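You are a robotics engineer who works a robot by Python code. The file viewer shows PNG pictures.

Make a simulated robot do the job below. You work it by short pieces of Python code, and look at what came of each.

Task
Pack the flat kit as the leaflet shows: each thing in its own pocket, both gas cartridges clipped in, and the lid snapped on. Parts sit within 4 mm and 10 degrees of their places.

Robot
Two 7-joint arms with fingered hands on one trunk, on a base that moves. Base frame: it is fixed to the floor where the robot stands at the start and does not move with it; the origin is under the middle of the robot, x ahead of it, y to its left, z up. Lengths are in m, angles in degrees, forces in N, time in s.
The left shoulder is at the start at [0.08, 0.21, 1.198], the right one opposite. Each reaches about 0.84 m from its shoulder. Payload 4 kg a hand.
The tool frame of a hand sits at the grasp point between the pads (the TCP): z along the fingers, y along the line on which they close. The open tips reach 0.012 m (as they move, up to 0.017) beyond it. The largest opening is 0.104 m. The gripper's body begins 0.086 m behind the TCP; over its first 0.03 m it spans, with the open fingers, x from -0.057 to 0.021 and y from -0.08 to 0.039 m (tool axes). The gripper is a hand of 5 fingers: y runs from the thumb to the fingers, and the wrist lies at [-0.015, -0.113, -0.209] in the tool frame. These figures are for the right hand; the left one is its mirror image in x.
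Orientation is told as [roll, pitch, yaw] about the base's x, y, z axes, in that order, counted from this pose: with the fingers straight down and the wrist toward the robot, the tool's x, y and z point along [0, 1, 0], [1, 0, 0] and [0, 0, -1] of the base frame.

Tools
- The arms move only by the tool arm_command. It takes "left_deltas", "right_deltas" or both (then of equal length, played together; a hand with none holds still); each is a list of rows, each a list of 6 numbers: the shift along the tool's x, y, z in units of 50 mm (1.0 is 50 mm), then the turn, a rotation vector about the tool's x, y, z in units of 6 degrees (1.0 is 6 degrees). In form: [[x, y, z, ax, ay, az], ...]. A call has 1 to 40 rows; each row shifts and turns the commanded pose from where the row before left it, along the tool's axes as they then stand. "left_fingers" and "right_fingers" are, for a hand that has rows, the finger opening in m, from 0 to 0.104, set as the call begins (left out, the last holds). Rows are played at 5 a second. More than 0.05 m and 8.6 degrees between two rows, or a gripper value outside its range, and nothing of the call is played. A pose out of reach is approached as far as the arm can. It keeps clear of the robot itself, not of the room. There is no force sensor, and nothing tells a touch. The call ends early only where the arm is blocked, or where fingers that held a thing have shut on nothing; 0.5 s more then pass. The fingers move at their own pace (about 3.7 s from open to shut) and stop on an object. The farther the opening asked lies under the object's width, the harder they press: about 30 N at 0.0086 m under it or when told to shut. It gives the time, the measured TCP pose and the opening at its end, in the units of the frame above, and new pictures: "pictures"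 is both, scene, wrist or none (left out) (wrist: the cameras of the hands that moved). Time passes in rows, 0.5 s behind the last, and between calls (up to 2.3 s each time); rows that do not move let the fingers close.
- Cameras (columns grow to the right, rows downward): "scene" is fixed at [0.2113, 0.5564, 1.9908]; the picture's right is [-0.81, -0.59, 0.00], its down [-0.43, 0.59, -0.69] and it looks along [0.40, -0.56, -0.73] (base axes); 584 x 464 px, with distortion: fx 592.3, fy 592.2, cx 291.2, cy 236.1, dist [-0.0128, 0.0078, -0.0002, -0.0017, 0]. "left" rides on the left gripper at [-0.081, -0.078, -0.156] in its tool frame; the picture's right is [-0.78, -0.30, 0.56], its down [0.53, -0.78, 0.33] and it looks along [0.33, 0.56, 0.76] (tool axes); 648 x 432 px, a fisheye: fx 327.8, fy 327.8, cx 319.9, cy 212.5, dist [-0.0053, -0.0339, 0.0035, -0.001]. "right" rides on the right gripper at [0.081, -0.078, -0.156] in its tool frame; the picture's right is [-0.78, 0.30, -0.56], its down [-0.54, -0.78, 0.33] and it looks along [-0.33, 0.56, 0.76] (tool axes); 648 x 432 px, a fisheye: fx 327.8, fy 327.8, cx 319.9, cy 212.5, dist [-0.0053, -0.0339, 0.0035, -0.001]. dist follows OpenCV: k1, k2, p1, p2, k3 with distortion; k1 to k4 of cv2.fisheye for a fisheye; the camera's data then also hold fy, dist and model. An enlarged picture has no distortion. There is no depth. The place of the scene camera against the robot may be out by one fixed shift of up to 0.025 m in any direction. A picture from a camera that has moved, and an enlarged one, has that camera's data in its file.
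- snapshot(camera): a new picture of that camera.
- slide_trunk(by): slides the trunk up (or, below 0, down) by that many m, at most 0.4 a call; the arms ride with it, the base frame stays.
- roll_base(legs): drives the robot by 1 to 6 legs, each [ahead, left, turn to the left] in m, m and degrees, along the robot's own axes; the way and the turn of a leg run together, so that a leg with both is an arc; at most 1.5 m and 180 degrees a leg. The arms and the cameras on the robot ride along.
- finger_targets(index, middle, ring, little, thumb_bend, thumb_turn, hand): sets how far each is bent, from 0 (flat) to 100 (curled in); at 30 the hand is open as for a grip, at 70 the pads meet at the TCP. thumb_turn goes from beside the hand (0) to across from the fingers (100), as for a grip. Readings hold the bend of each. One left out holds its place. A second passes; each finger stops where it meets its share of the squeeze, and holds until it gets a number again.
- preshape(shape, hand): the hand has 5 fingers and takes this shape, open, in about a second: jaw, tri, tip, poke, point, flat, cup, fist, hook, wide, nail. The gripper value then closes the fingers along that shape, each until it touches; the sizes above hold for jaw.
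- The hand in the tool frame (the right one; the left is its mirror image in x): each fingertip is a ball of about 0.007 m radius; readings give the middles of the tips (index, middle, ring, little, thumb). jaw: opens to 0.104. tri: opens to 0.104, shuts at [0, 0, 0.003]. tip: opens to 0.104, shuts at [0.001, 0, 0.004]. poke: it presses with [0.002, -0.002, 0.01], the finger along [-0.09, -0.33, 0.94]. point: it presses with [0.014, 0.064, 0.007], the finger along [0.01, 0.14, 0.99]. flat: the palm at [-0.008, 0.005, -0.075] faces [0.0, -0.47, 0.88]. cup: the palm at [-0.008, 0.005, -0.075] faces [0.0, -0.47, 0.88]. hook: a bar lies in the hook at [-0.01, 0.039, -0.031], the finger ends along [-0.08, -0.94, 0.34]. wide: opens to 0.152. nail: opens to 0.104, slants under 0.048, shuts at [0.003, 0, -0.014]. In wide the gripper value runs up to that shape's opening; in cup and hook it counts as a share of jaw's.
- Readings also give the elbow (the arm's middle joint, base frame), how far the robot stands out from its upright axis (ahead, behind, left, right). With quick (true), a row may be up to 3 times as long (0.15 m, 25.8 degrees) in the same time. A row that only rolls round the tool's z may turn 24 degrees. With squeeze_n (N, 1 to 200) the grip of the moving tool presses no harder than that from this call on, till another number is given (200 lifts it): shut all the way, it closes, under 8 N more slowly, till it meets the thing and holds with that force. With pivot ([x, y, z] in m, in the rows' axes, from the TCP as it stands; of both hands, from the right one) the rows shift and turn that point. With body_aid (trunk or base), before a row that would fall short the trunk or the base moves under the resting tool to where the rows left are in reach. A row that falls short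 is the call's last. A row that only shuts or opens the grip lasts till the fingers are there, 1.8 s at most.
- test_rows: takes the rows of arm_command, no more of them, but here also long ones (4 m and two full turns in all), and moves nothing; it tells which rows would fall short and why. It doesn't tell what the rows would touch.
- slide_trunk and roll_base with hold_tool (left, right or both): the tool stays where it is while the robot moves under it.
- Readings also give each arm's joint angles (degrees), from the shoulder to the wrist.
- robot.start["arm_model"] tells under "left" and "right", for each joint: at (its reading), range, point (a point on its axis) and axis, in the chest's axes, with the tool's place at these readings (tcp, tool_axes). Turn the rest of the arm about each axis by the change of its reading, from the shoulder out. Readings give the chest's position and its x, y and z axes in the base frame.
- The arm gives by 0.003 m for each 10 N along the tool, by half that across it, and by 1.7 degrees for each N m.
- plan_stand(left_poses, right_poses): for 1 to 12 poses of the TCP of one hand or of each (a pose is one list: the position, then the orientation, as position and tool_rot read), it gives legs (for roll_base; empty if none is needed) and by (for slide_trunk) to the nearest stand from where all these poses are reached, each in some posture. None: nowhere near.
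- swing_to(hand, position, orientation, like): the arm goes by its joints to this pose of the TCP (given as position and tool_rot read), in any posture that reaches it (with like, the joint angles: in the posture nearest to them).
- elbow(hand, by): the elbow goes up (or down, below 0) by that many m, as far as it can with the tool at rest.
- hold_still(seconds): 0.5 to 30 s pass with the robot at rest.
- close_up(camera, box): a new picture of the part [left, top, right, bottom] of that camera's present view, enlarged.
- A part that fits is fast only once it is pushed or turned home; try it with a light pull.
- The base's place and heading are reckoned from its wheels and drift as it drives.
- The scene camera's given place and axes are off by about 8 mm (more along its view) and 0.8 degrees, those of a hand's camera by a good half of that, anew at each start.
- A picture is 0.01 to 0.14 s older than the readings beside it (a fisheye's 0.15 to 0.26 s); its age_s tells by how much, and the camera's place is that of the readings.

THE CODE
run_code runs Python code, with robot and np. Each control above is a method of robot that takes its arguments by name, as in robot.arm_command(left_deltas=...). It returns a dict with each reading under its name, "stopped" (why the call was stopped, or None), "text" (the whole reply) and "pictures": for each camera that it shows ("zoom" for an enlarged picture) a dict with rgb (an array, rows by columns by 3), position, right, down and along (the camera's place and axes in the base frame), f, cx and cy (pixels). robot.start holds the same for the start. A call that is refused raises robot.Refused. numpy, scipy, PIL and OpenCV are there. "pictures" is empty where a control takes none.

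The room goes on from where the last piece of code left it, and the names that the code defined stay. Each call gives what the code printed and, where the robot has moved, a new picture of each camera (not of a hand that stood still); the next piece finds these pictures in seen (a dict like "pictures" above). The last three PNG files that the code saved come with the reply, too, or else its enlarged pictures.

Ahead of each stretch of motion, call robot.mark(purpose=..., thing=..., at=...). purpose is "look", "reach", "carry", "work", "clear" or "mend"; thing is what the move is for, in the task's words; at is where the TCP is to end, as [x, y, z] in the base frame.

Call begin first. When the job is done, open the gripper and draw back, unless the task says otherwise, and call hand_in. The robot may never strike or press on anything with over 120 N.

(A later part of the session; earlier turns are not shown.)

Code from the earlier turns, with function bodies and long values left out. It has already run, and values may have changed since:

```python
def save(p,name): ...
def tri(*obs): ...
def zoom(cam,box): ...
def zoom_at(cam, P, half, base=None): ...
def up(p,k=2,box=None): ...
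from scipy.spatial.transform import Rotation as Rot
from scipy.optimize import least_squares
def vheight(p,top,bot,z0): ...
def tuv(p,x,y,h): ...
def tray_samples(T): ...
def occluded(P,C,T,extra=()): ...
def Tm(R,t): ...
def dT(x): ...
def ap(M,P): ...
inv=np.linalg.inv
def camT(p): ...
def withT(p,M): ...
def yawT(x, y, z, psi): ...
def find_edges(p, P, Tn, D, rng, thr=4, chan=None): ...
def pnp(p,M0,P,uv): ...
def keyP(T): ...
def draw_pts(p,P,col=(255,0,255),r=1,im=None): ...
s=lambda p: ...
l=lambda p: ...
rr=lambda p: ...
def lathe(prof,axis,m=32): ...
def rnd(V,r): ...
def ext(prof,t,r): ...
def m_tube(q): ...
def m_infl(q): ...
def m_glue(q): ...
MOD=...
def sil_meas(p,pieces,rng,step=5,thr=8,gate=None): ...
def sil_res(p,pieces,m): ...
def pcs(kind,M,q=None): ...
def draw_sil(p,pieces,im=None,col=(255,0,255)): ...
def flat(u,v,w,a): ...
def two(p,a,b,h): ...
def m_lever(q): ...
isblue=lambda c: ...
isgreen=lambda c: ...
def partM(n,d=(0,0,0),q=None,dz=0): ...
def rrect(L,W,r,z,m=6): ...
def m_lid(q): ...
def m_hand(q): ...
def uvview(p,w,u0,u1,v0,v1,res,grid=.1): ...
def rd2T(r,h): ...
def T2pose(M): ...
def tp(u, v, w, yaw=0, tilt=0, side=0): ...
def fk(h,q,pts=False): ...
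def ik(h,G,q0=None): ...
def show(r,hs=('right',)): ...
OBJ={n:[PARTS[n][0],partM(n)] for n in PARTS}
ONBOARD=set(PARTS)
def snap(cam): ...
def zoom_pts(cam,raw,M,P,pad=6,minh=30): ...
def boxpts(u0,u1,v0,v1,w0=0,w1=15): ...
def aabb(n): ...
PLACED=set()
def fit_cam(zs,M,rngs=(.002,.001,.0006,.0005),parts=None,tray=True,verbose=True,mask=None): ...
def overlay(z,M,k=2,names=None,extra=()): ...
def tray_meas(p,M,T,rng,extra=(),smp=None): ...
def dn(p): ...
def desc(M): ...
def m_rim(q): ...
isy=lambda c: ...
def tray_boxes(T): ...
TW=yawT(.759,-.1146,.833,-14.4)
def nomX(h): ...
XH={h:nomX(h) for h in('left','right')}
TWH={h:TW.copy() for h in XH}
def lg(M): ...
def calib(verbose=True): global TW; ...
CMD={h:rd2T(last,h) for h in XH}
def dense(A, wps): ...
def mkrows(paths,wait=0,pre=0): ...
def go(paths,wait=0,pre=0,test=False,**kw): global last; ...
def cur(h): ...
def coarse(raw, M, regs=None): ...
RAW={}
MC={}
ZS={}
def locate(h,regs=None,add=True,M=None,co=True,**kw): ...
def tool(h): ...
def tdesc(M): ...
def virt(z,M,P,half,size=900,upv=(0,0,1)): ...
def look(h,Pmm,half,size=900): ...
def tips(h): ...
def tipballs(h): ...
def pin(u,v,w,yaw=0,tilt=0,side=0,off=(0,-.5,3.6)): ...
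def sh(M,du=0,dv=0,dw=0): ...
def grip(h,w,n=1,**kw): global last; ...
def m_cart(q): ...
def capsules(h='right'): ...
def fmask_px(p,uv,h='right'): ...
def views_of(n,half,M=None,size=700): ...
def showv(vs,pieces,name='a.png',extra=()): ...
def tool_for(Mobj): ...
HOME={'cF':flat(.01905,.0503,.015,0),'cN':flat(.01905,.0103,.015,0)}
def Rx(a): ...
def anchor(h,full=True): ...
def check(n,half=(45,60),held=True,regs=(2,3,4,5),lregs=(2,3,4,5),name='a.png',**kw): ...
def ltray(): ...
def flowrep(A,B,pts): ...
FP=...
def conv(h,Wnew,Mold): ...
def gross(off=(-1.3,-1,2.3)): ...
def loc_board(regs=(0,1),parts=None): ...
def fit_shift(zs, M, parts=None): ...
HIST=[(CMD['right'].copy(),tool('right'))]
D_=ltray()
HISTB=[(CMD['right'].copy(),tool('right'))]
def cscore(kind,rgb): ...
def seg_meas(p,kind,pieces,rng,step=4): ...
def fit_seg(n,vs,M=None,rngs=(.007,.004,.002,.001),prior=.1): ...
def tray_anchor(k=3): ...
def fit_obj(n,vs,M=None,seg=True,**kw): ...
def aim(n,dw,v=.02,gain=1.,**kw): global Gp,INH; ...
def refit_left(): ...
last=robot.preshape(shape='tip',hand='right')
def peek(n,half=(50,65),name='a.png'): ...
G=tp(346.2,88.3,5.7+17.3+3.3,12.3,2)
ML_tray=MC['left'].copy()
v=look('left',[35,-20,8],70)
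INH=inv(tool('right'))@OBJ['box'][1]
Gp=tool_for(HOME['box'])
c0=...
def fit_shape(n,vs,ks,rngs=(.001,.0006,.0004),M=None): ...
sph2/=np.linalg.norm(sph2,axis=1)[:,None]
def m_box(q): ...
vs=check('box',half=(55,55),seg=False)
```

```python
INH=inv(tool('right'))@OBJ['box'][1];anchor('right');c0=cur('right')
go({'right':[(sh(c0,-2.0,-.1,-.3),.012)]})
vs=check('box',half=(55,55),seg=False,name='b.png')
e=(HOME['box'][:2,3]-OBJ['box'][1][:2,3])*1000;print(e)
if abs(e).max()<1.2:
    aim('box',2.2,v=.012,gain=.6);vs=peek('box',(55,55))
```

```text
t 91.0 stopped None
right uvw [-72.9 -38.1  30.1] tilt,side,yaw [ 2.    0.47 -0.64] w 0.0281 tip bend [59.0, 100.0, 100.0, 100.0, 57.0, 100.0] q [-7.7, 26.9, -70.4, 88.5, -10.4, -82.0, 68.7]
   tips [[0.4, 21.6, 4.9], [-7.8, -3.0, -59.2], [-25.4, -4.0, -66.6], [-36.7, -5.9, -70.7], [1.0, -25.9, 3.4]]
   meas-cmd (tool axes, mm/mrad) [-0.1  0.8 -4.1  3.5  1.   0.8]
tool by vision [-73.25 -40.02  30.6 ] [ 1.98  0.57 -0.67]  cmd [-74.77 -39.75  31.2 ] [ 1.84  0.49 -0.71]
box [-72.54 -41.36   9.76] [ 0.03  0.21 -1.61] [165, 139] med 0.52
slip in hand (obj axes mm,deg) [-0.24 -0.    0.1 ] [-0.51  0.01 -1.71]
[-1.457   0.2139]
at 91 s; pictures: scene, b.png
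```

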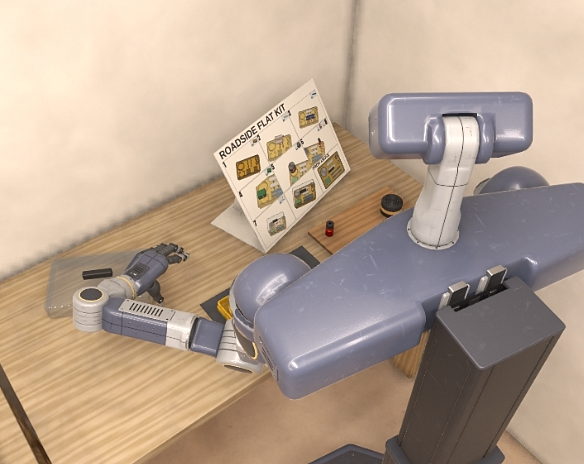

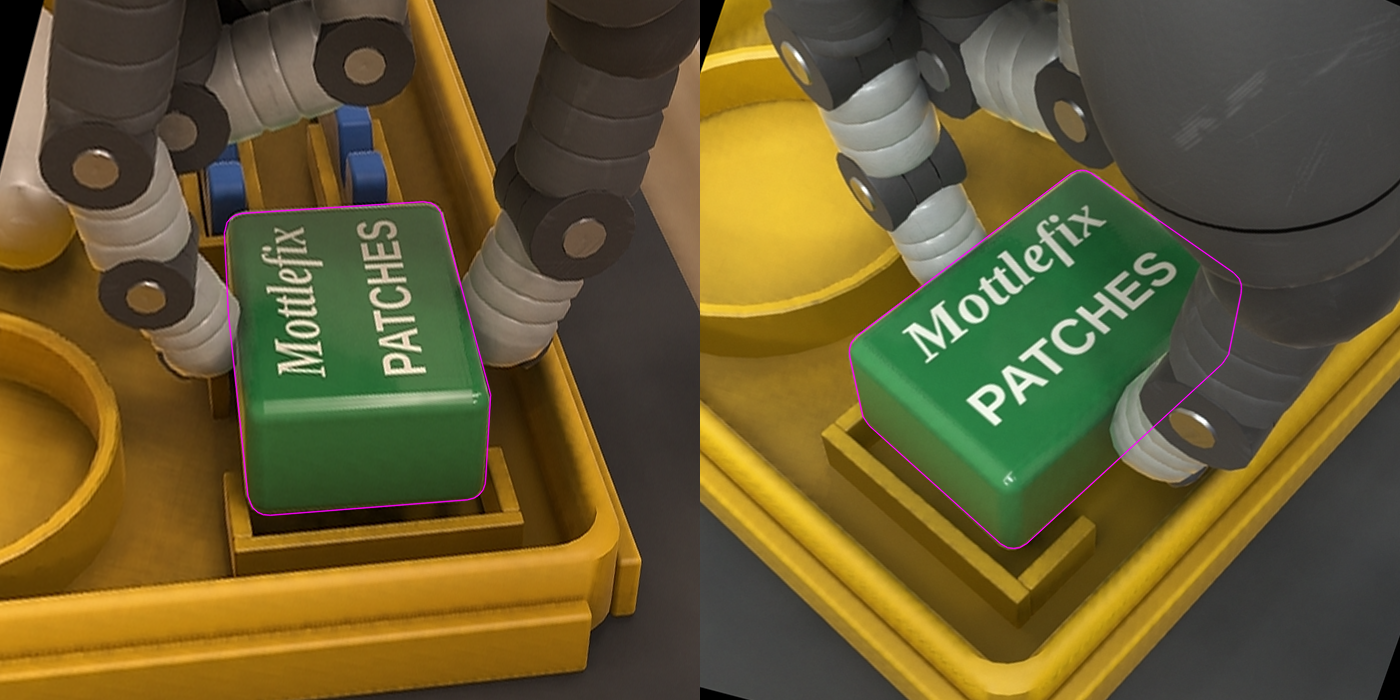

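```python
vs=views_of('box',(55,55));OBJ['box'][1]=fit_obj('box',vs,seg=False)
INH=inv(tool('right'))@OBJ['box'][1];anchor('right');Gp=tool_for(sh(HOME['box'],-.2));h0=OBJ['box'][1][2,3]*1000
go({'right':[(sh(Gp,dw=h0),.025,.0004),(sh(Gp,dw=2.5),.012)]})
vs=peek('box',(55,55))
```

```text
box [-72.57 -41.35   9.74] [ 0.16  0.27 -1.66] [165, 139] med 0.57
t 92.5 stopped None
right uvw [-76.5 -38.2  23.3] tilt,side,yaw [2.2  0.27 0.76] w 0.0277 tip bend [58.0, 100.0, 100.0, 100.0, 58.0, 100.0] q [-7.2, 27.4, -72.1, 87.4, -10.1, -80.4, 68.7]
   tips [[0.4, 21.6, 4.9], [-7.8, -3.0, -59.2], [-25.4, -4.0, -66.6], [-36.7, -5.9, -70.7], [-0.5, -25.5, 3.4]]
   meas-cmd (tool axes, mm/mrad) [ 1.7  0.4 -4.5 -2.9  2.1  5.4]
tool by vision [-76.96 -39.76  25.28] [2.18 0.31 0.84]  cmd [-75.01 -39.78  23.35] [1.82 0.3  0.99]
by hand [-76.15 -41.     4.42] [ 0.36  0.02 -0.15]
at 92 s; pictures: scene, right, a.png
```

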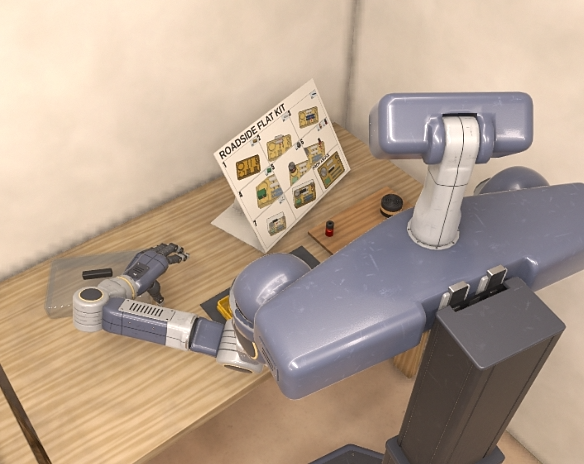

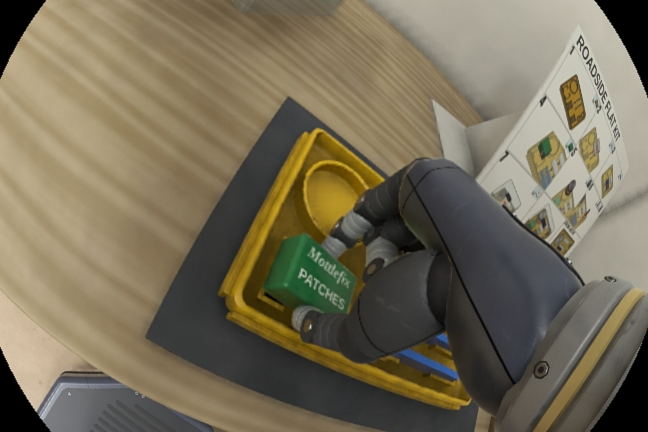

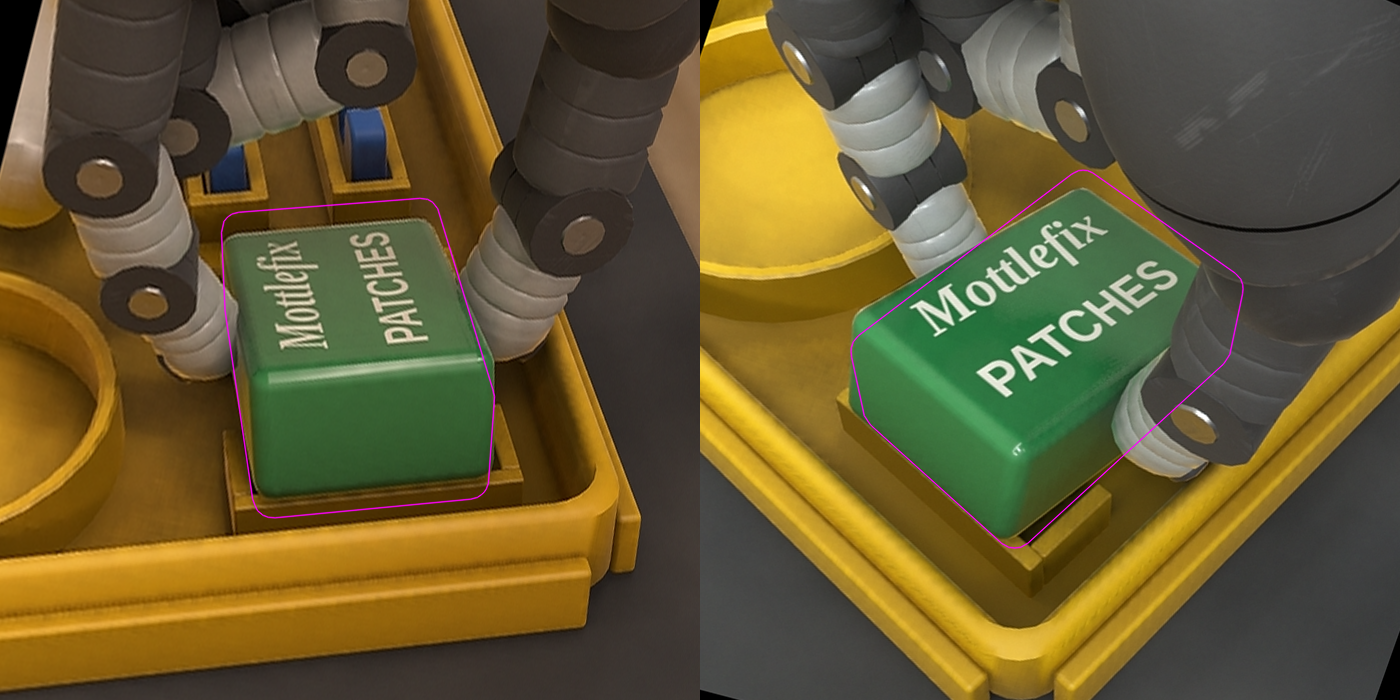

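```python
M=tool('right')@INH@Tm(np.eye(3),[0,0,.017])@dT([0,0,0,0,np.radians(10),0])@Tm(np.eye(3),[0,0,-.017])
OBJ['box'][1]=fit_obj('box',vs,M);showv(vs,pcs(*OBJ['box']))
print(ap(OBJ['box'][1],[[a*.026,b*.018,0] for a in(-1,1) for b in(-1,1)])*1000);print(tips('right')[[0,4]]*1000)
```

```text
seg box [-80.06 -42.03   6.15] [-0.13 14.05 -0.54] [85, 153] med 1.12 sd [0.1  0.08 0.13 0.17 0.16 0.13]
box [-79.49 -40.88   5.48] [ 0.74 12.88  0.4 ] [150, 147] med 0.39
[[-104.7605  -59.0555   11.0472]
 [-104.9112  -23.0586   11.4986]
 [ -54.0701  -58.6979   -0.5443]
 [ -54.2208  -22.7011   -0.0929]]
[[-77.6982 -17.9998  21.2032]
 [-76.109  -65.1046  20.9081]]
at 92 s; pictures: a.png
```

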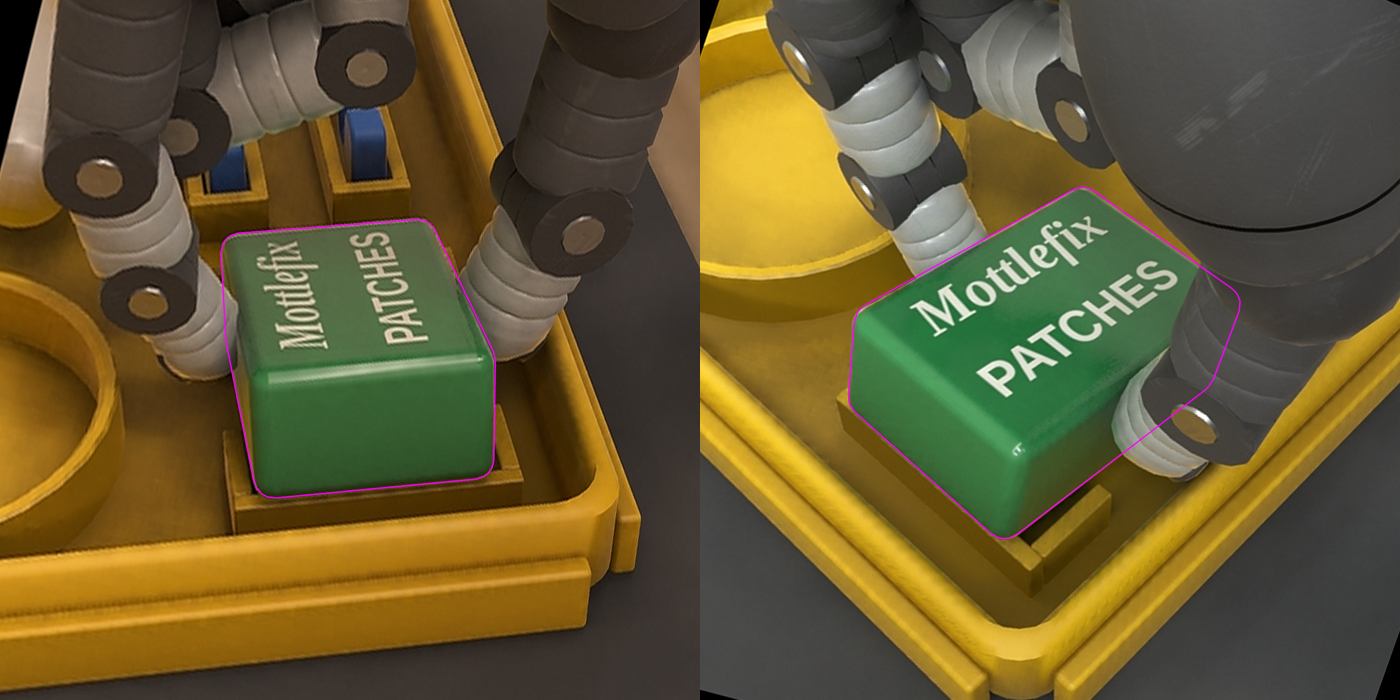

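```python
INH=inv(tool('right'))@OBJ['box'][1];anchor('right');c0=cur('right')
def boxpose(uL,wL,pitch):return Tm(Rot.from_euler('y',pitch,degrees=True).as_matrix(),[uL/1000,-.04115,wL/1000])@Tm(np.eye(3),[.026,0,0])
robot.mark(purpose='mend',thing='patch box',at=(TWH['right']@tool_for(HOME['box']))[:3,3].tolist())
go({'right':[(tool_for(boxpose(-100.2,12.3,11)),.02,.001),(tool_for(boxpose(-99.8,8.5,6)),.03)]})
vs=check('box',half=(55,55));print(ap(OBJ['box'][1],[[a*.026,b*.018,0] for a in(-1,1) for b in(-1,1)])*1000)
```

```text
t 94.4 stopped None
right uvw [-72.1 -39.5  24.1] tilt,side,yaw [ 1.3  -6.53  0.7 ] w 0.0274 tip bend [58.0, 100.0, 100.0, 100.0, 58.0, 100.0] q [-13.2, 31.2, -70.5, 83.8, -8.5, -86.6, 68.1]
   tips [[-1.3, 20.8, 4.1], [-7.8, -3.0, -59.2], [-25.4, -4.0, -66.6], [-36.7, -5.9, -70.7], [-0.5, -25.5, 3.4]]
   meas-cmd (tool axes, mm/mrad) [-0.1 -0.9 -4.9 -0.9  3.6  2.5]
tool by vision [-73.81 -40.22  24.33] [ 1.18 -5.25  0.83]  cmd [-73.79 -39.8   25.73] [ 1.39 -6.57  0.6 ]
seg box [-76.06 -41.75   5.14] [-0.47 13.86 -0.11] [114, 147] med 0.63 sd [0.08 0.14 0.07 0.21 0.1  0.29]
box [-75.58 -41.28   4.81] [ 0.38 11.33  0.25] [149, 143] med 0.4
slip in hand (obj axes mm,deg) [-1.21  0.37  0.26] [0.6  4.01 0.08]
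[[-101.0195  -59.3915    9.8012]
 [-101.1267  -23.3925   10.035 ]
 [ -50.0331  -59.1735   -0.4133]
 [ -50.1402  -23.1744   -0.1795]]
at 94 s; pictures: scene, right, a.png
```

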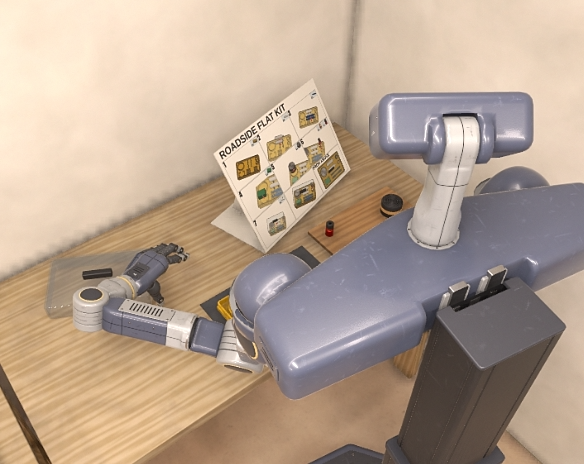

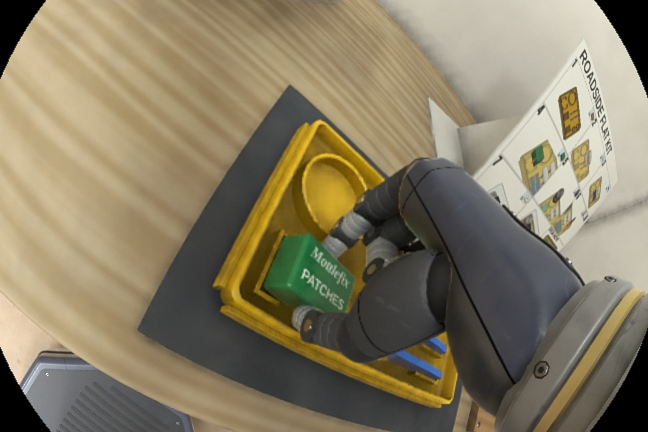

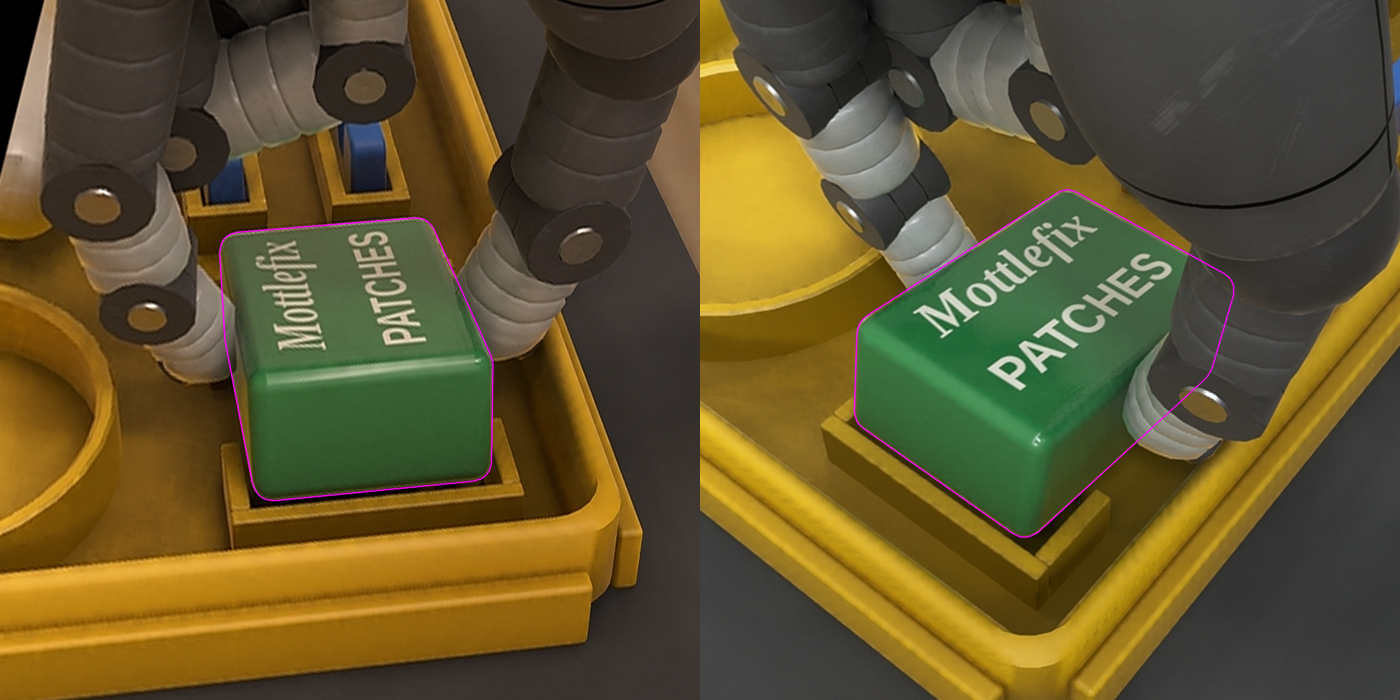

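```python
M=fit_cam(ZS['right'],coarse(RAW['right'],cur('right')@XH['right']),(.002,.0015,.001,.0006,.0005),parts=[]);print(tdesc(M@inv(XH['right'])))
save(overlay(ZS['right'][2],M,2,names=['box']),'a.png')
E_=ltray();flowrep(D_,E_,FP);print(desc(MC['left']),desc(ML_tray))
v=look('left',[-100,-41,10],30);save(draw_sil(v,pcs(*OBJ['box'])),'b.png')
```

```text
cam fit n 387 tray 387 med 0.25 pos [-169.8647 -119.1566  167.5034] sd [0.17 0.12 0.07 0.55 0.73 0.26]
(array([-73.81, -40.23,  24.34]), array([ 1.19, -5.24,  0.83]))
   trayFL px [-0.05 -0.44]  1mm up = [-0.46 -0.65]
   trayFR px [ 0.26 -0.31]  1mm up = [-0.29 -0.49]
   trayNR px [ 59.28 -58.03]  1mm up = [-0.24 -0.71]
   boxNL px [-0.41 -0.43]  1mm up = [-0.25 -1.05]
   matFL px [-0.15 -0.35]  1mm up = [-0.48 -0.57]
   matFR px [ 0.06 -0.15]  1mm up = [-0.26 -0.42]
(array([-303.91,   -8.08,  205.87]), array([-117.02,   39.51,  -64.74])) (array([-302.79,   -8.16,  206.83]), array([-117.23,   39.51,  -64.83]))
at 94 s; pictures: a.png, b.png
```

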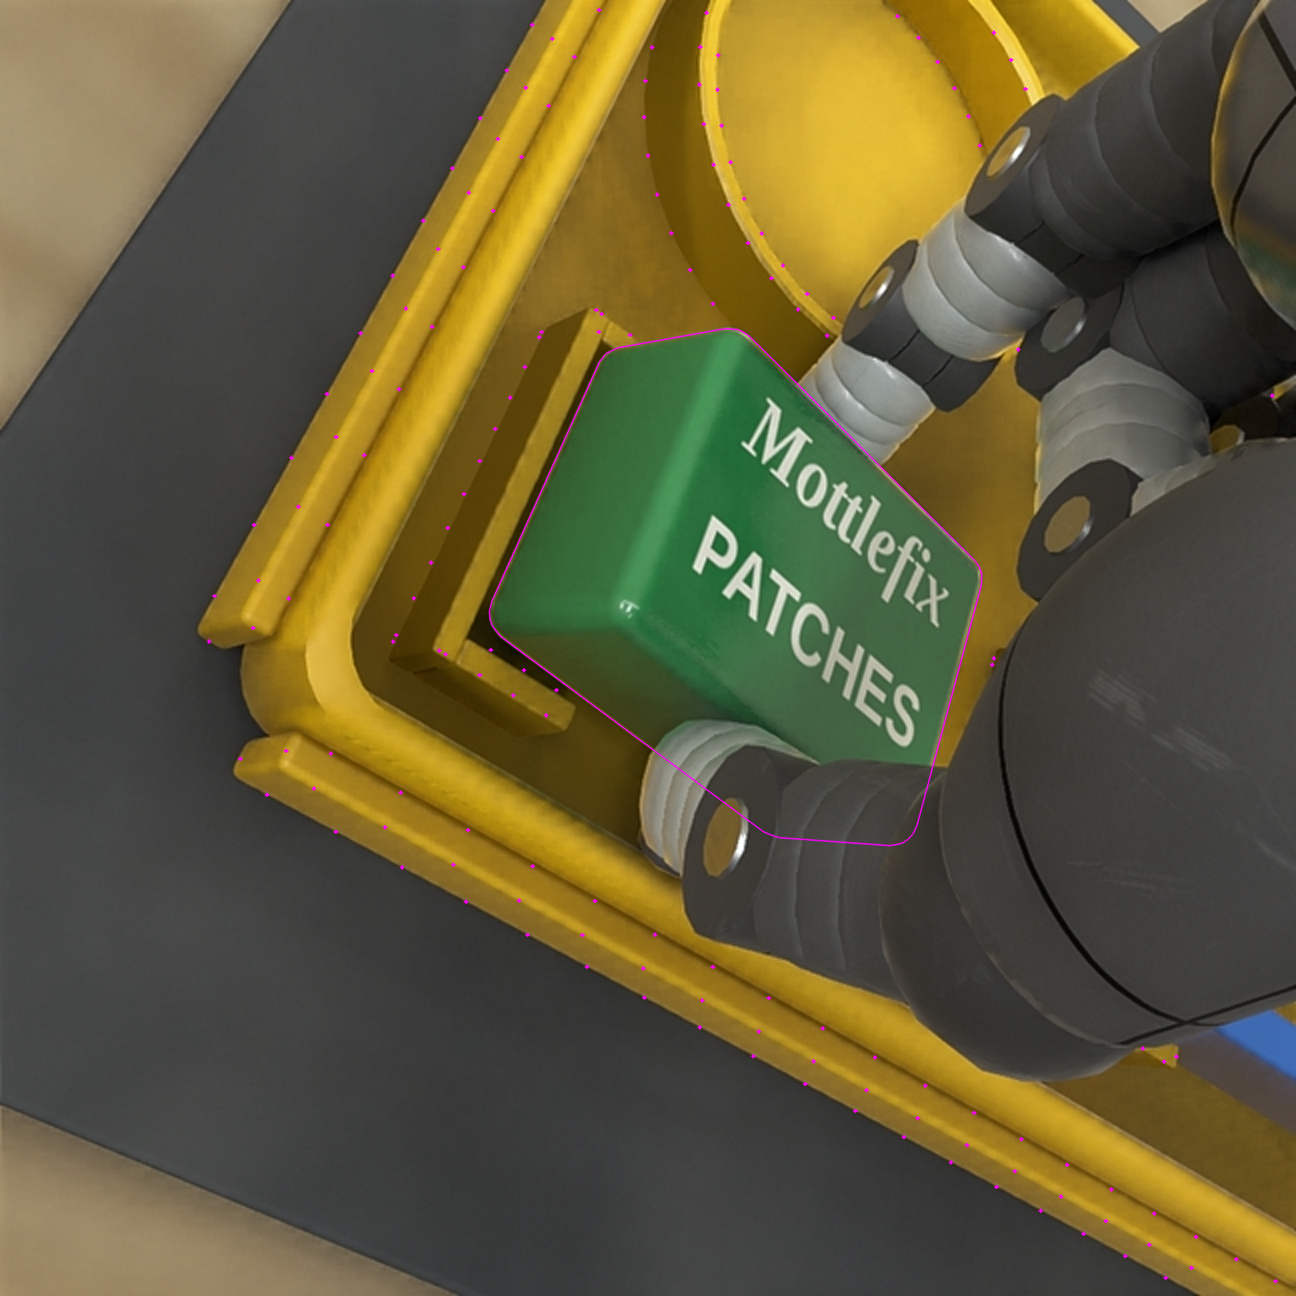

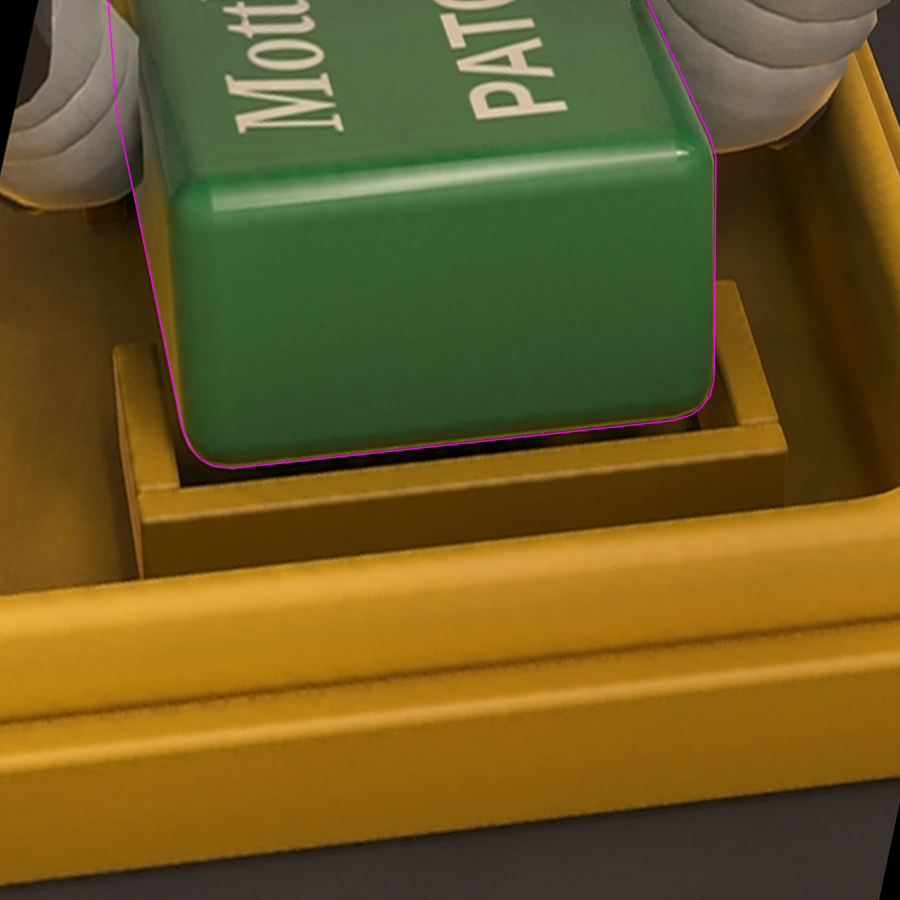

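```python
print(last['text'])
print('left elbow',ap(inv(TW),last['left_elbow'])*1000,'right cam',MC['right'][:3,3]*1000)
save(up(zoom('scene',[150,270,310,400])),'a.png')
```

```text
time_s: 94.4
left_position: [0.9262, 0.0478, 0.9479]
left_tool_rot: [0.0, -32.0, -82.3]
left_width: 0.1038
left_shape: jaw
left_bend: [30.0, 30.0, 30.0, 30.0, 30.0, 97.0]
left_fingertips: [[-0.0055, 0.0576, 0.0031], [0.0118, 0.0589, 0.004], [0.028, 0.06, -0.0002], [0.0437, 0.057, -0.0187], [-0.0001, -0.0581, 0.0023]]
left_joint angles: [7.1, 31.4, 47.4, 74.5, 47.3, -109.6, -90.6]
left_elbow: [0.652, 0.1164, 1.0151]
right_position: [0.74, -0.0326, 0.8512]
right_tool_rot: [-6.5, -1.1, -13.6]
right_width: 0.0274
right_shape: tip
right_bend: [58.0, 100.0, 100.0, 100.0, 58.0, 100.0]
right_fingertips: [[-0.0013, 0.0208, 0.0041], [-0.0078, -0.003, -0.0592], [-0.0254, -0.004, -0.0666], [-0.0367, -0.0059, -0.0707], [-0.0005, -0.0255, 0.0034]]
right_joint angles: [-13.2, 31.2, -70.5, 83.8, -8.5, -86.6, 68.1]
right_elbow: [0.4727, -0.2496, 1.0178]
right joints allow a turn about the tool's z of: [10.0, -180.0]
trunk travel left (down, up): [-0.653, 0.187]
robot x, y, heading: [0.3517, 0.0274, -26.3]
stands out: [0.572, 0.27, 0.511, 0.287]
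chest position: [0.3557, 0.0252, 1.278]
chest axes: [[0.896, -0.4441, -0.0019], [0.4441, 0.896, -0.0007], [0.002, -0.0002, 1.0]]
left elbow [-194.5353 -162.4317  187.4956] right cam [-169.9101 -119.0866  167.5009]
at 94 s; pictures: a.png
```

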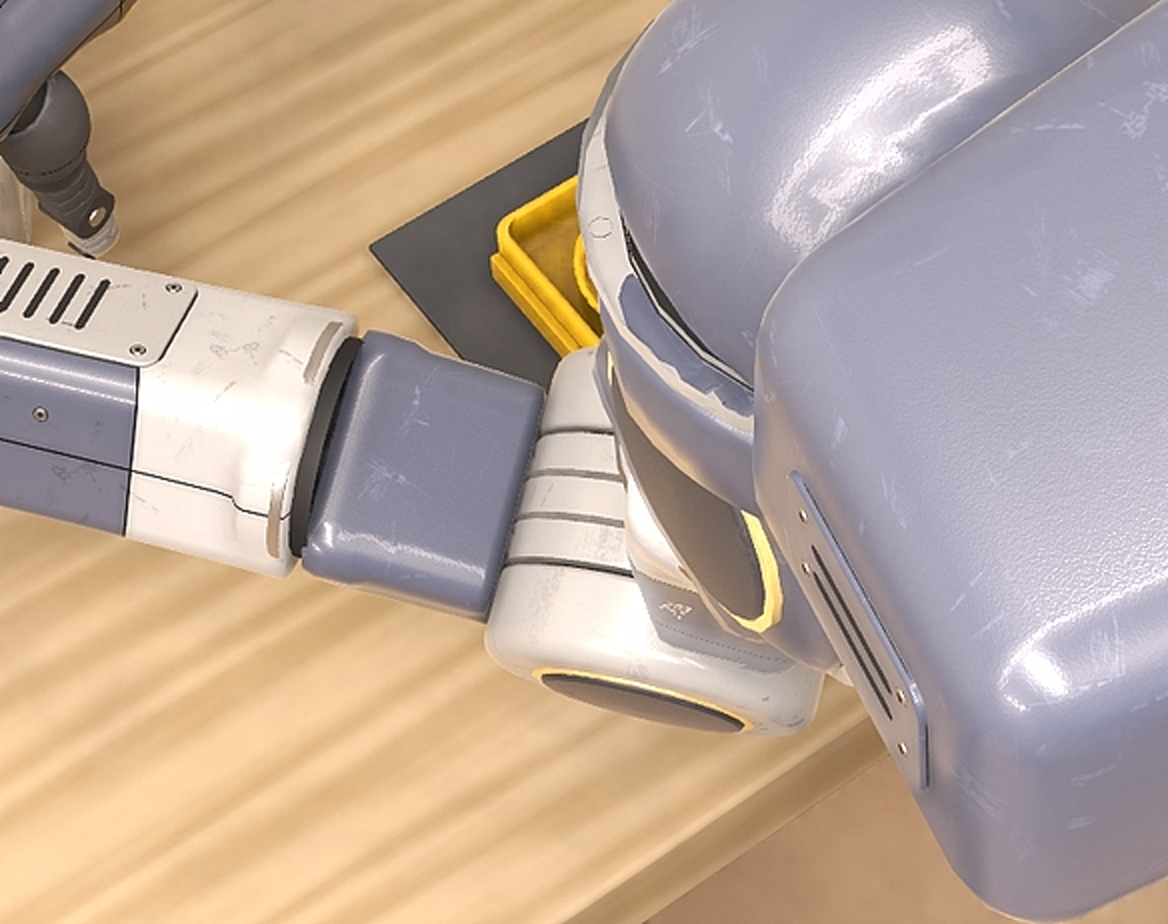

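```python
def chestT(r):return camT(dict(position=r['chest position'],right=r['chest axes'][0],down=r['chest axes'][1],along=r['chest axes'][2]))
def armpts(h,q=None):return ap(inv(TW)@chestT(last),fk(h,last[h+'_joint angles'] if q is None else q,True)[1])*1000
PL,PR=armpts('left'),armpts('right');print(PL[[1,3,5]],PR[[1,3,5]])
ax=(PL[5]-PL[1])/np.linalg.norm(PL[5]-PL[1])
tab=[(a,PL[1]+Rot.from_rotvec(ax*np.radians(a)).apply(PL[3]-PL[1])) for a in range(-20,70,10)]
for a,e in tab:print(a,e.round(0),np.linalg.norm(e-PR[5]).round(0))
a,e=min(tab,key=lambda t:t[1][2])
if np.linalg.norm(e-PR[5])>np.linalg.norm(PL[3]-PR[5])+40:
    last=robot.elbow(hand='left',by=float((e[2]-PL[3][2])/1000)-.003);show(last,('left','right'));print(armpts('left')[3])
    vs=check('box',half=(55,55),held=False,seg=False);print(ap(OBJ['box'][1],[[a*.026,b*.018,0] for a in(-1,1) for b in(-1,1)])*1000)
```

```text
[[-224.0076 -307.9571  449.4911]
 [-196.3419 -164.1223  186.9082]
 [-395.4963   55.0614  238.884 ]] [[ 186.9488 -394.699   450.3874]
 [ 203.2729 -243.6605  190.9055]
 [ -82.0638 -157.9068  231.4923]]
-20 [-154. -123.  223.] 80.0
-10 [-173. -144.  203.] 97.0
0 [-196. -164.  187.] 123.0
10 [-223. -183.  176.] 154.0
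20 [-252. -200.  170.] 186.0
30 [-283. -215.  170.] 218.0
40 [-315. -227.  174.] 250.0
50 [-347. -237.  184.] 280.0
60 [-377. -242.  199.] 309.0
t 95.4 stopped None
left uvw [-196.9  120.5  121.2] tilt,side,yaw [ 32.1    0.09 -67.91] w 0.1038 jaw bend [30.0, 30.0, 30.0, 30.0, 30.0, 97.0] q [21.6, 26.5, 23.4, 74.5, 60.0, -102.8, -85.3]
   tips [[-5.5, 57.6, 3.1], [11.8, 58.9, 4.0], [28.0, 60.0, -0.2], [43.7, 57.0, -18.7], [-0.1, -58.1, 2.3]]
right uvw [-72.5 -39.4  24.1] tilt,side,yaw [ 1.2  -6.53  0.71] w 0.0274 tip bend [58.0, 100.0, 100.0, 100.0, 58.0, 100.0] q [-13.3, 31.3, -70.5, 83.8, -8.4, -86.8, 68.1]
   tips [[-1.3, 20.8, 4.1], [-7.8, -3.0, -59.2], [-25.4, -4.0, -66.6], [-36.7, -5.9, -70.7], [-0.5, -25.5, 3.4]]
[-235.2896 -189.7456  172.7788]
tool by vision [-74.15 -40.29  24.32] [ 1.27 -6.47  0.75]  cmd [-73.79 -39.8   25.73] [ 1.39 -6.57  0.6 ]
box [-76.   -41.07   4.63] [ 1.19 10.16  0.01] [150, 140] med 0.81
[[-101.6562  -59.072     8.8501]
 [-101.5299  -23.0798    9.5847]
 [ -50.4713  -59.0644   -0.3213]
 [ -50.3451  -23.0721    0.4132]]
at 95 s; pictures: scene, a.png
```

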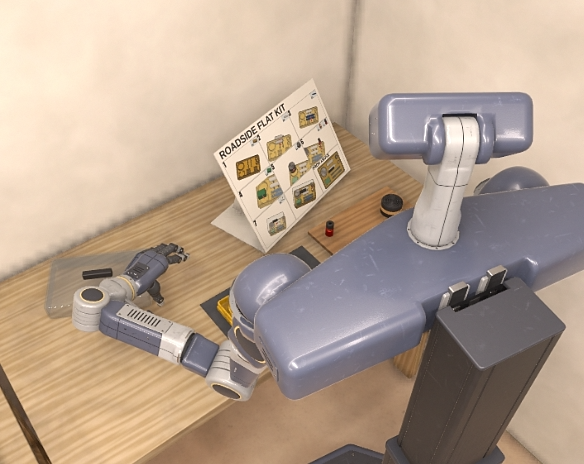

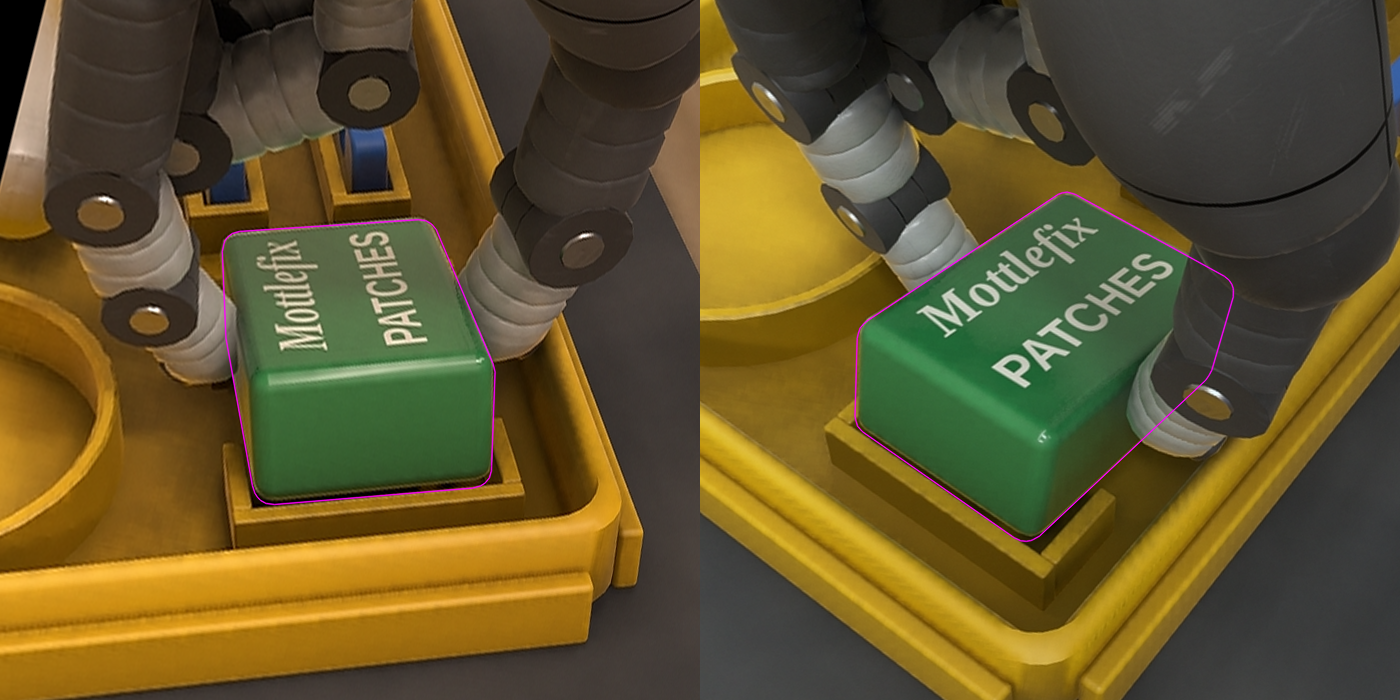

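```python
ML_tray=MC['left'].copy()
c0=cur('right')
go({'right':[(sh(c0,2.4,0,.3),.008,.0003),(sh(c0,2.2,0,-1.5),.006,.0005),(sh(c0,1.6,.3,-3),.006)]})
locate('right',(2,3,4,5),add=False,M=cur('right')@XH['right'],verbose=False,parts=[]);refit_left()
vs=views_of('box',(55,55));OBJ['box'][1]=fit_obj('box',vs,boxpose(-100.5,6,6));showv(vs,pcs(*OBJ['box']));print(ap(OBJ['box'][1],[[a*.026,b*.018,0] for a in(-1,1) for b in(-1,1)])*1000)
```

```text
t 96.9 stopped None
right uvw [-73.6 -38.3  22.2] tilt,side,yaw [ 1.1  -6.53  0.82] w 0.0299 tip bend [58.0, 100.0, 100.0, 100.0, 56.0, 100.0] q [-13.1, 31.2, -70.4, 83.6, -8.3, -86.3, 67.8]
   tips [[0.2, 21.1, 4.4], [-7.8, -3.0, -59.2], [-25.4, -4.0, -66.6], [-36.7, -5.9, -70.7], [-0.5, -25.5, 3.4]]
   meas-cmd (tool axes, mm/mrad) [ 2.8  0.  -6.3  2.4  3.6  0.4]
tool by vision [-73.54 -39.62  22.98] [ 1.05 -6.42  0.89]  cmd [-72.19 -39.5   22.73] [ 1.39 -6.57  0.6 ]
seg box [-74.92 -42.1    4.62] [-0.35  9.66 -0.49] [118, 128] med 0.59 sd [0.06 0.05 0.05 0.17 0.14 0.11]
box [-75.61 -41.99   5.31] [1.22 8.15 1.73] [110, 122] med 0.58
[[-100.8484  -60.7537    8.6208]
 [-101.8238  -24.7749    9.3787]
 [ -49.3971  -59.2036    1.248 ]
 [ -50.3724  -23.2248    2.0058]]
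at 97 s; pictures: scene, a.png
```

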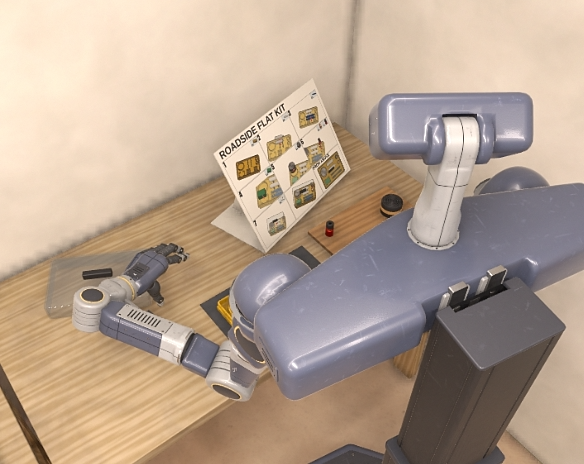

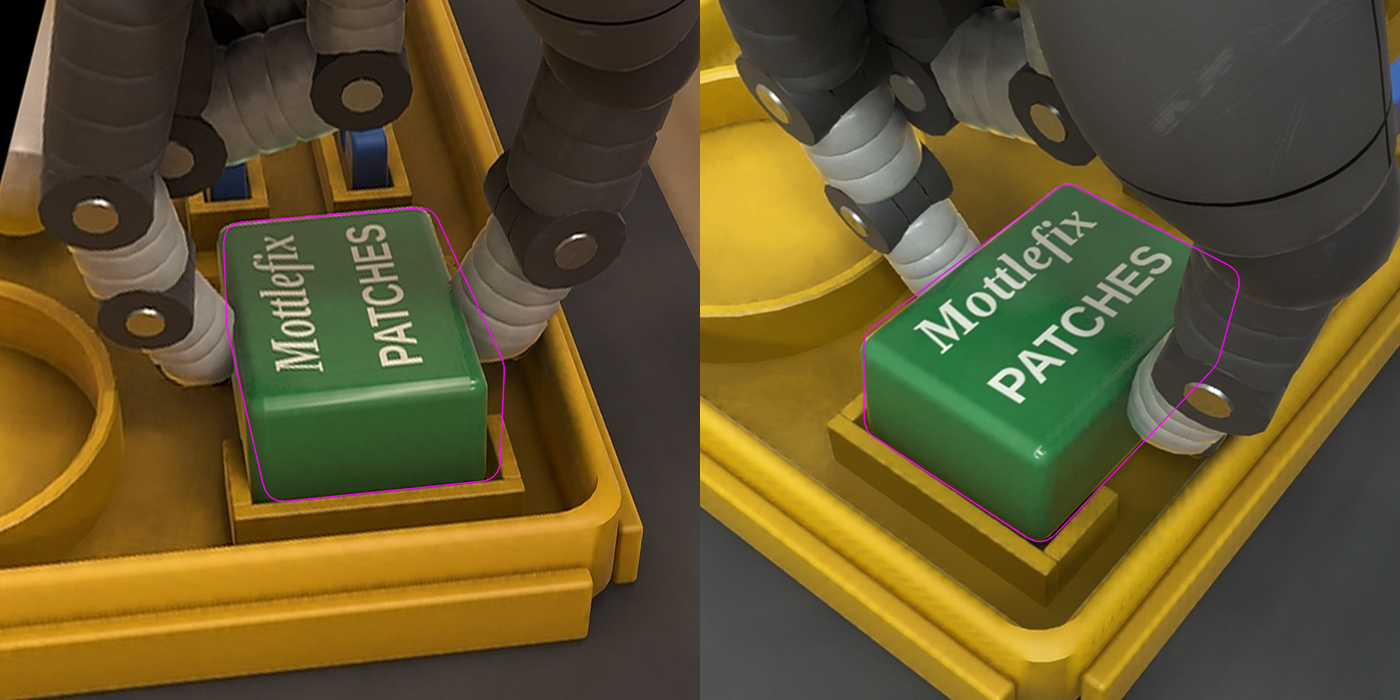

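```python
c0=cur('right')
robot.mark(purpose='clear',thing='patch box',at=(CMD['right'][:3,3]+[0,0,.025]).tolist())
U=tp(*(c0[:3,3]*1000+[0,0,26]),0,1.5,-2)
go({'right':[(sh(c0,-.5,0,3),.007,.001),(sh(c0,-.5,0,12),.04,.003),(U,.06)]},right_fingers=0.041)
PLACED.add('box');OBJ['box'][1]=sh(HOME['box'],dw=.3)
locate('right',(2,3,4,5),add=False,M=cur('right')@XH['right'],verbose=False,parts=[]);refit_left()
vs=views_of('box',(50,50));showv(vs,pcs(*OBJ['box']));print(armpts('left')[3])
```

```text
t 98.6 stopped None
right uvw [-72.2 -38.2  46.8] tilt,side,yaw [ 1.4  -2.43  0.29] w 0.043 tip bend [54.0, 93.0, 97.0, 97.0, 54.0, 100.0] q [-9.8, 29.8, -69.5, 89.5, -8.2, -86.9, 66.6]
   tips [[0.1, 28.1, 4.4], [-8.4, -4.2, -48.4], [-25.3, -7.7, -56.3], [-36.2, -7.5, -62.9], [0.3, -28.2, 3.1]]
   meas-cmd (tool axes, mm/mrad) [ 1.9 -0.  -4.6 -0.8 -4.5 -1.1]
tool by vision [-72.16 -40.11  47.05] [ 1.37 -2.22  0.29]  cmd [-72.19 -39.5   48.73] [ 1.5 -2.  -0. ]
[-234.8332 -189.4928  172.867 ]
at 99 s; pictures: scene, right, a.png
```

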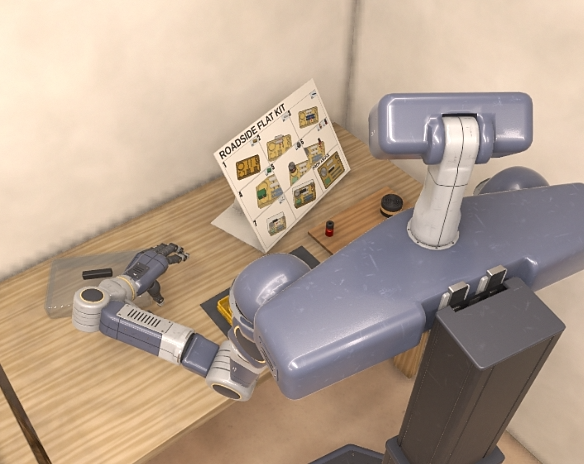

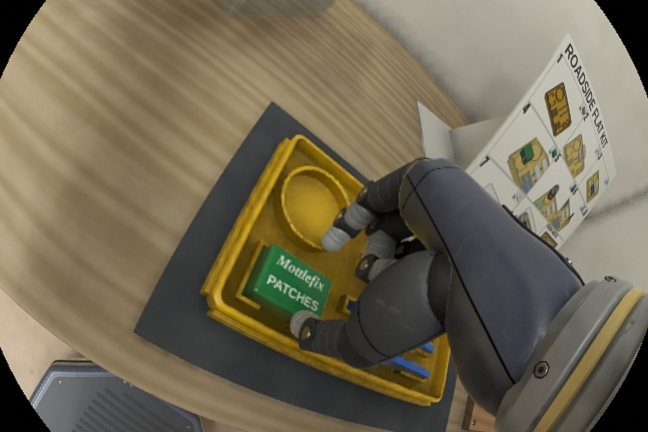

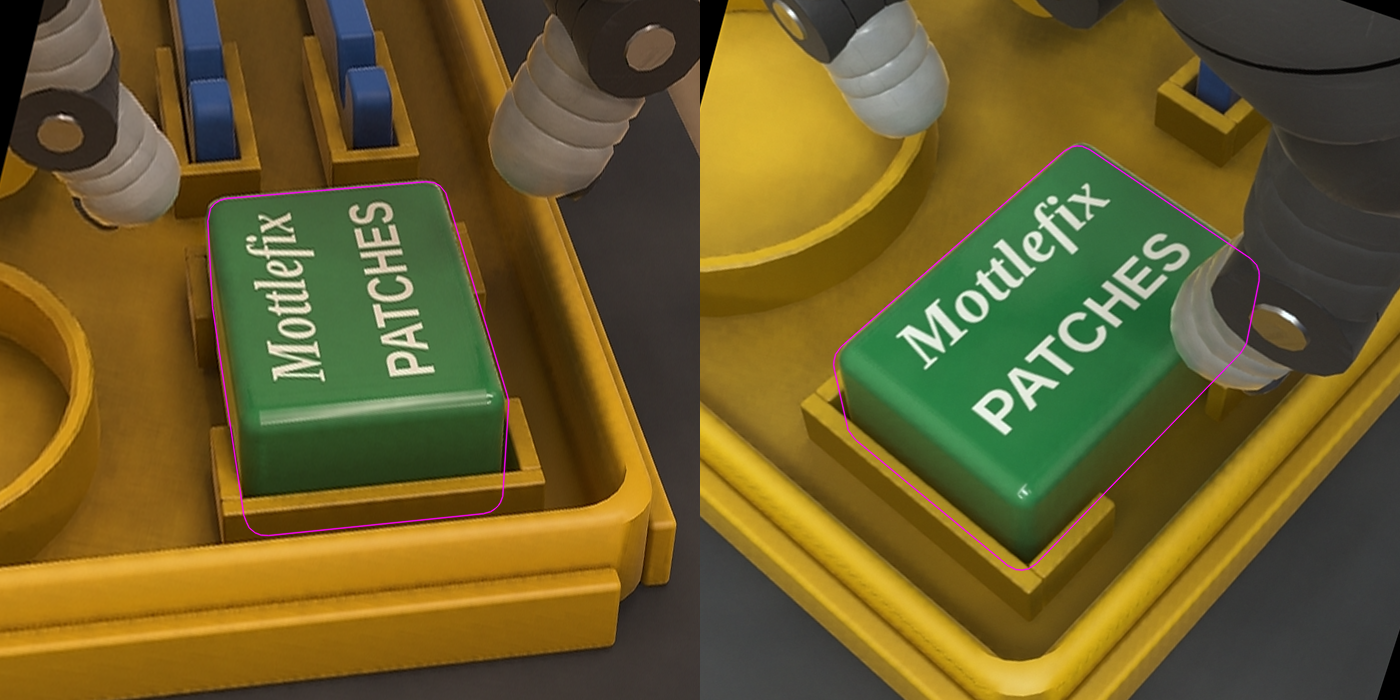

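```python
HIST.append((CMD['right'].copy(),tool('right')));ML_tray=MC['left'].copy()
for C,T in HIST+HISTB:print((T[:3,3]*1000).round(0),(((inv(TW)@C)[:3,3]-T[:3,3])*1000).round(1),np.degrees(lg(inv(TW)@C@inv(T))[3:]).round(2))
TWH['right']=gross((-.5,-1.2,2.3));c0=cur('right')
G=tp(444.6,51.0,38.5,0,1.5)
robot.mark(purpose='reach',thing='inner tube',at=ap(TW,G[:3,3]).tolist())
last=robot.preshape(shape='tri',hand='right')
go({'right':[(sh(c0,25,0,42),.15,(.04,.08)),(sh(G,dw=52),.2,(.05,.025)),(G,.055)]},right_fingers=0.075,wait=1)
loc_board();HISTB.append((CMD['right'].copy(),tool('right')))
vs=views_of('tube',(70,70));showv(vs,pcs(*OBJ['tube']),extra=tipballs('right'));print(tips('right')[[0,1,4]]*1000)
```

```text
[16.  9. 38.] [-1.2  3.8 -5.8] [ 0.2  -0.15 -0.03]
[14. 11. 19.] [-0.3  3.2 -4. ] [ 0.11 -0.28 -0.15]
[16. 12. 24.] [-0.7  2.2 -2.6] [ 0.12 -0.28 -0.05]
[17.  9. 26.] [-0.2  2.9 -2.9] [ 0.17 -0.15  0.01]
[ 33. -51.  31.] [ 1.9  1.8 -3.1] [ 0.06 -0.33 -0.22]
[ 35. -51.  26.] [ 1.   1.4 -3. ] [-0.1  -0.21 -0.13]
[ 34. -51.  18.] [ 1.8  1.2 -3.2] [-0.21  0.01 -0.02]
[ 33. -26.  33.] [ 3.8  0.6 -4.1] [ 0.22 -0.35 -0.18]
[ 37. -29.  27.] [ 2.6  1.7 -4.6] [ 0.45 -0.34 -0.08]
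[ 37. -27.  18.] [ 2.1  1.1 -5. ] [ 0.27 -0.25  0.21]
[-74. -39.  35.] [ 3.6  0.8 -4.5] [-0.02 -0.15 -0.04]
[-73. -40.  31.] [ 1.7  1.1 -5.2] [ 0.36 -0.08  0.11]
[-72. -40.  47.] [ 2.   2.  -4.8] [-0.02  0.05 -0.06]
[234. -18.  47.] [ 0.3  1.4 -2.6] [ 0.02 -0.02  0.03]
[425. -17.  67.] [ 0.2  1.2 -2.3] [ 0.01 -0.3  -0.01]
[345.  90.  28.] [ 1.6 -0.1 -2.6] [-0.06 -0.26  0.39]
t 104.4 stopped None
right uvw [445.   49.8  37. ] tilt,side,yaw [ 1.4   0.07 -0.15] w 0.0745 tri bend [41.0, 41.0, 95.0, 96.0, 41.0, 99.0] q [62.0, 41.1, -61.6, 70.1, 48.8, -55.9, -21.8]
   tips [[7.6, 44.0, 4.3], [-9.4, 44.1, 3.9], [-24.9, -7.0, -54.8], [-37.7, -8.1, -60.6], [-0.5, -46.0, 2.6]]
   meas-cmd (tool axes, mm/mrad) [ 0.1 -2.4 -0.9  1.8  1.2  2.7]
cam fit n 142 tray 0 med 0.12 pos [361.6136 -26.314  190.0613] sd [0.4  0.74 0.22 3.14 2.52 1.55]
tool by vision [445.48  51.31  38.76] [ 1.3   0.01 -0.12]  cmd [444.6  51.   38.5] [1.5 0.  0. ]
left aim [ 0.3 -0.3  0.5] 0.42
[[437.9757  95.4148  35.4617]
 [454.9759  95.4695  35.8617]
 [445.8843   5.3824  35.1142]]
at 104 s; pictures: scene, right, a.png
```

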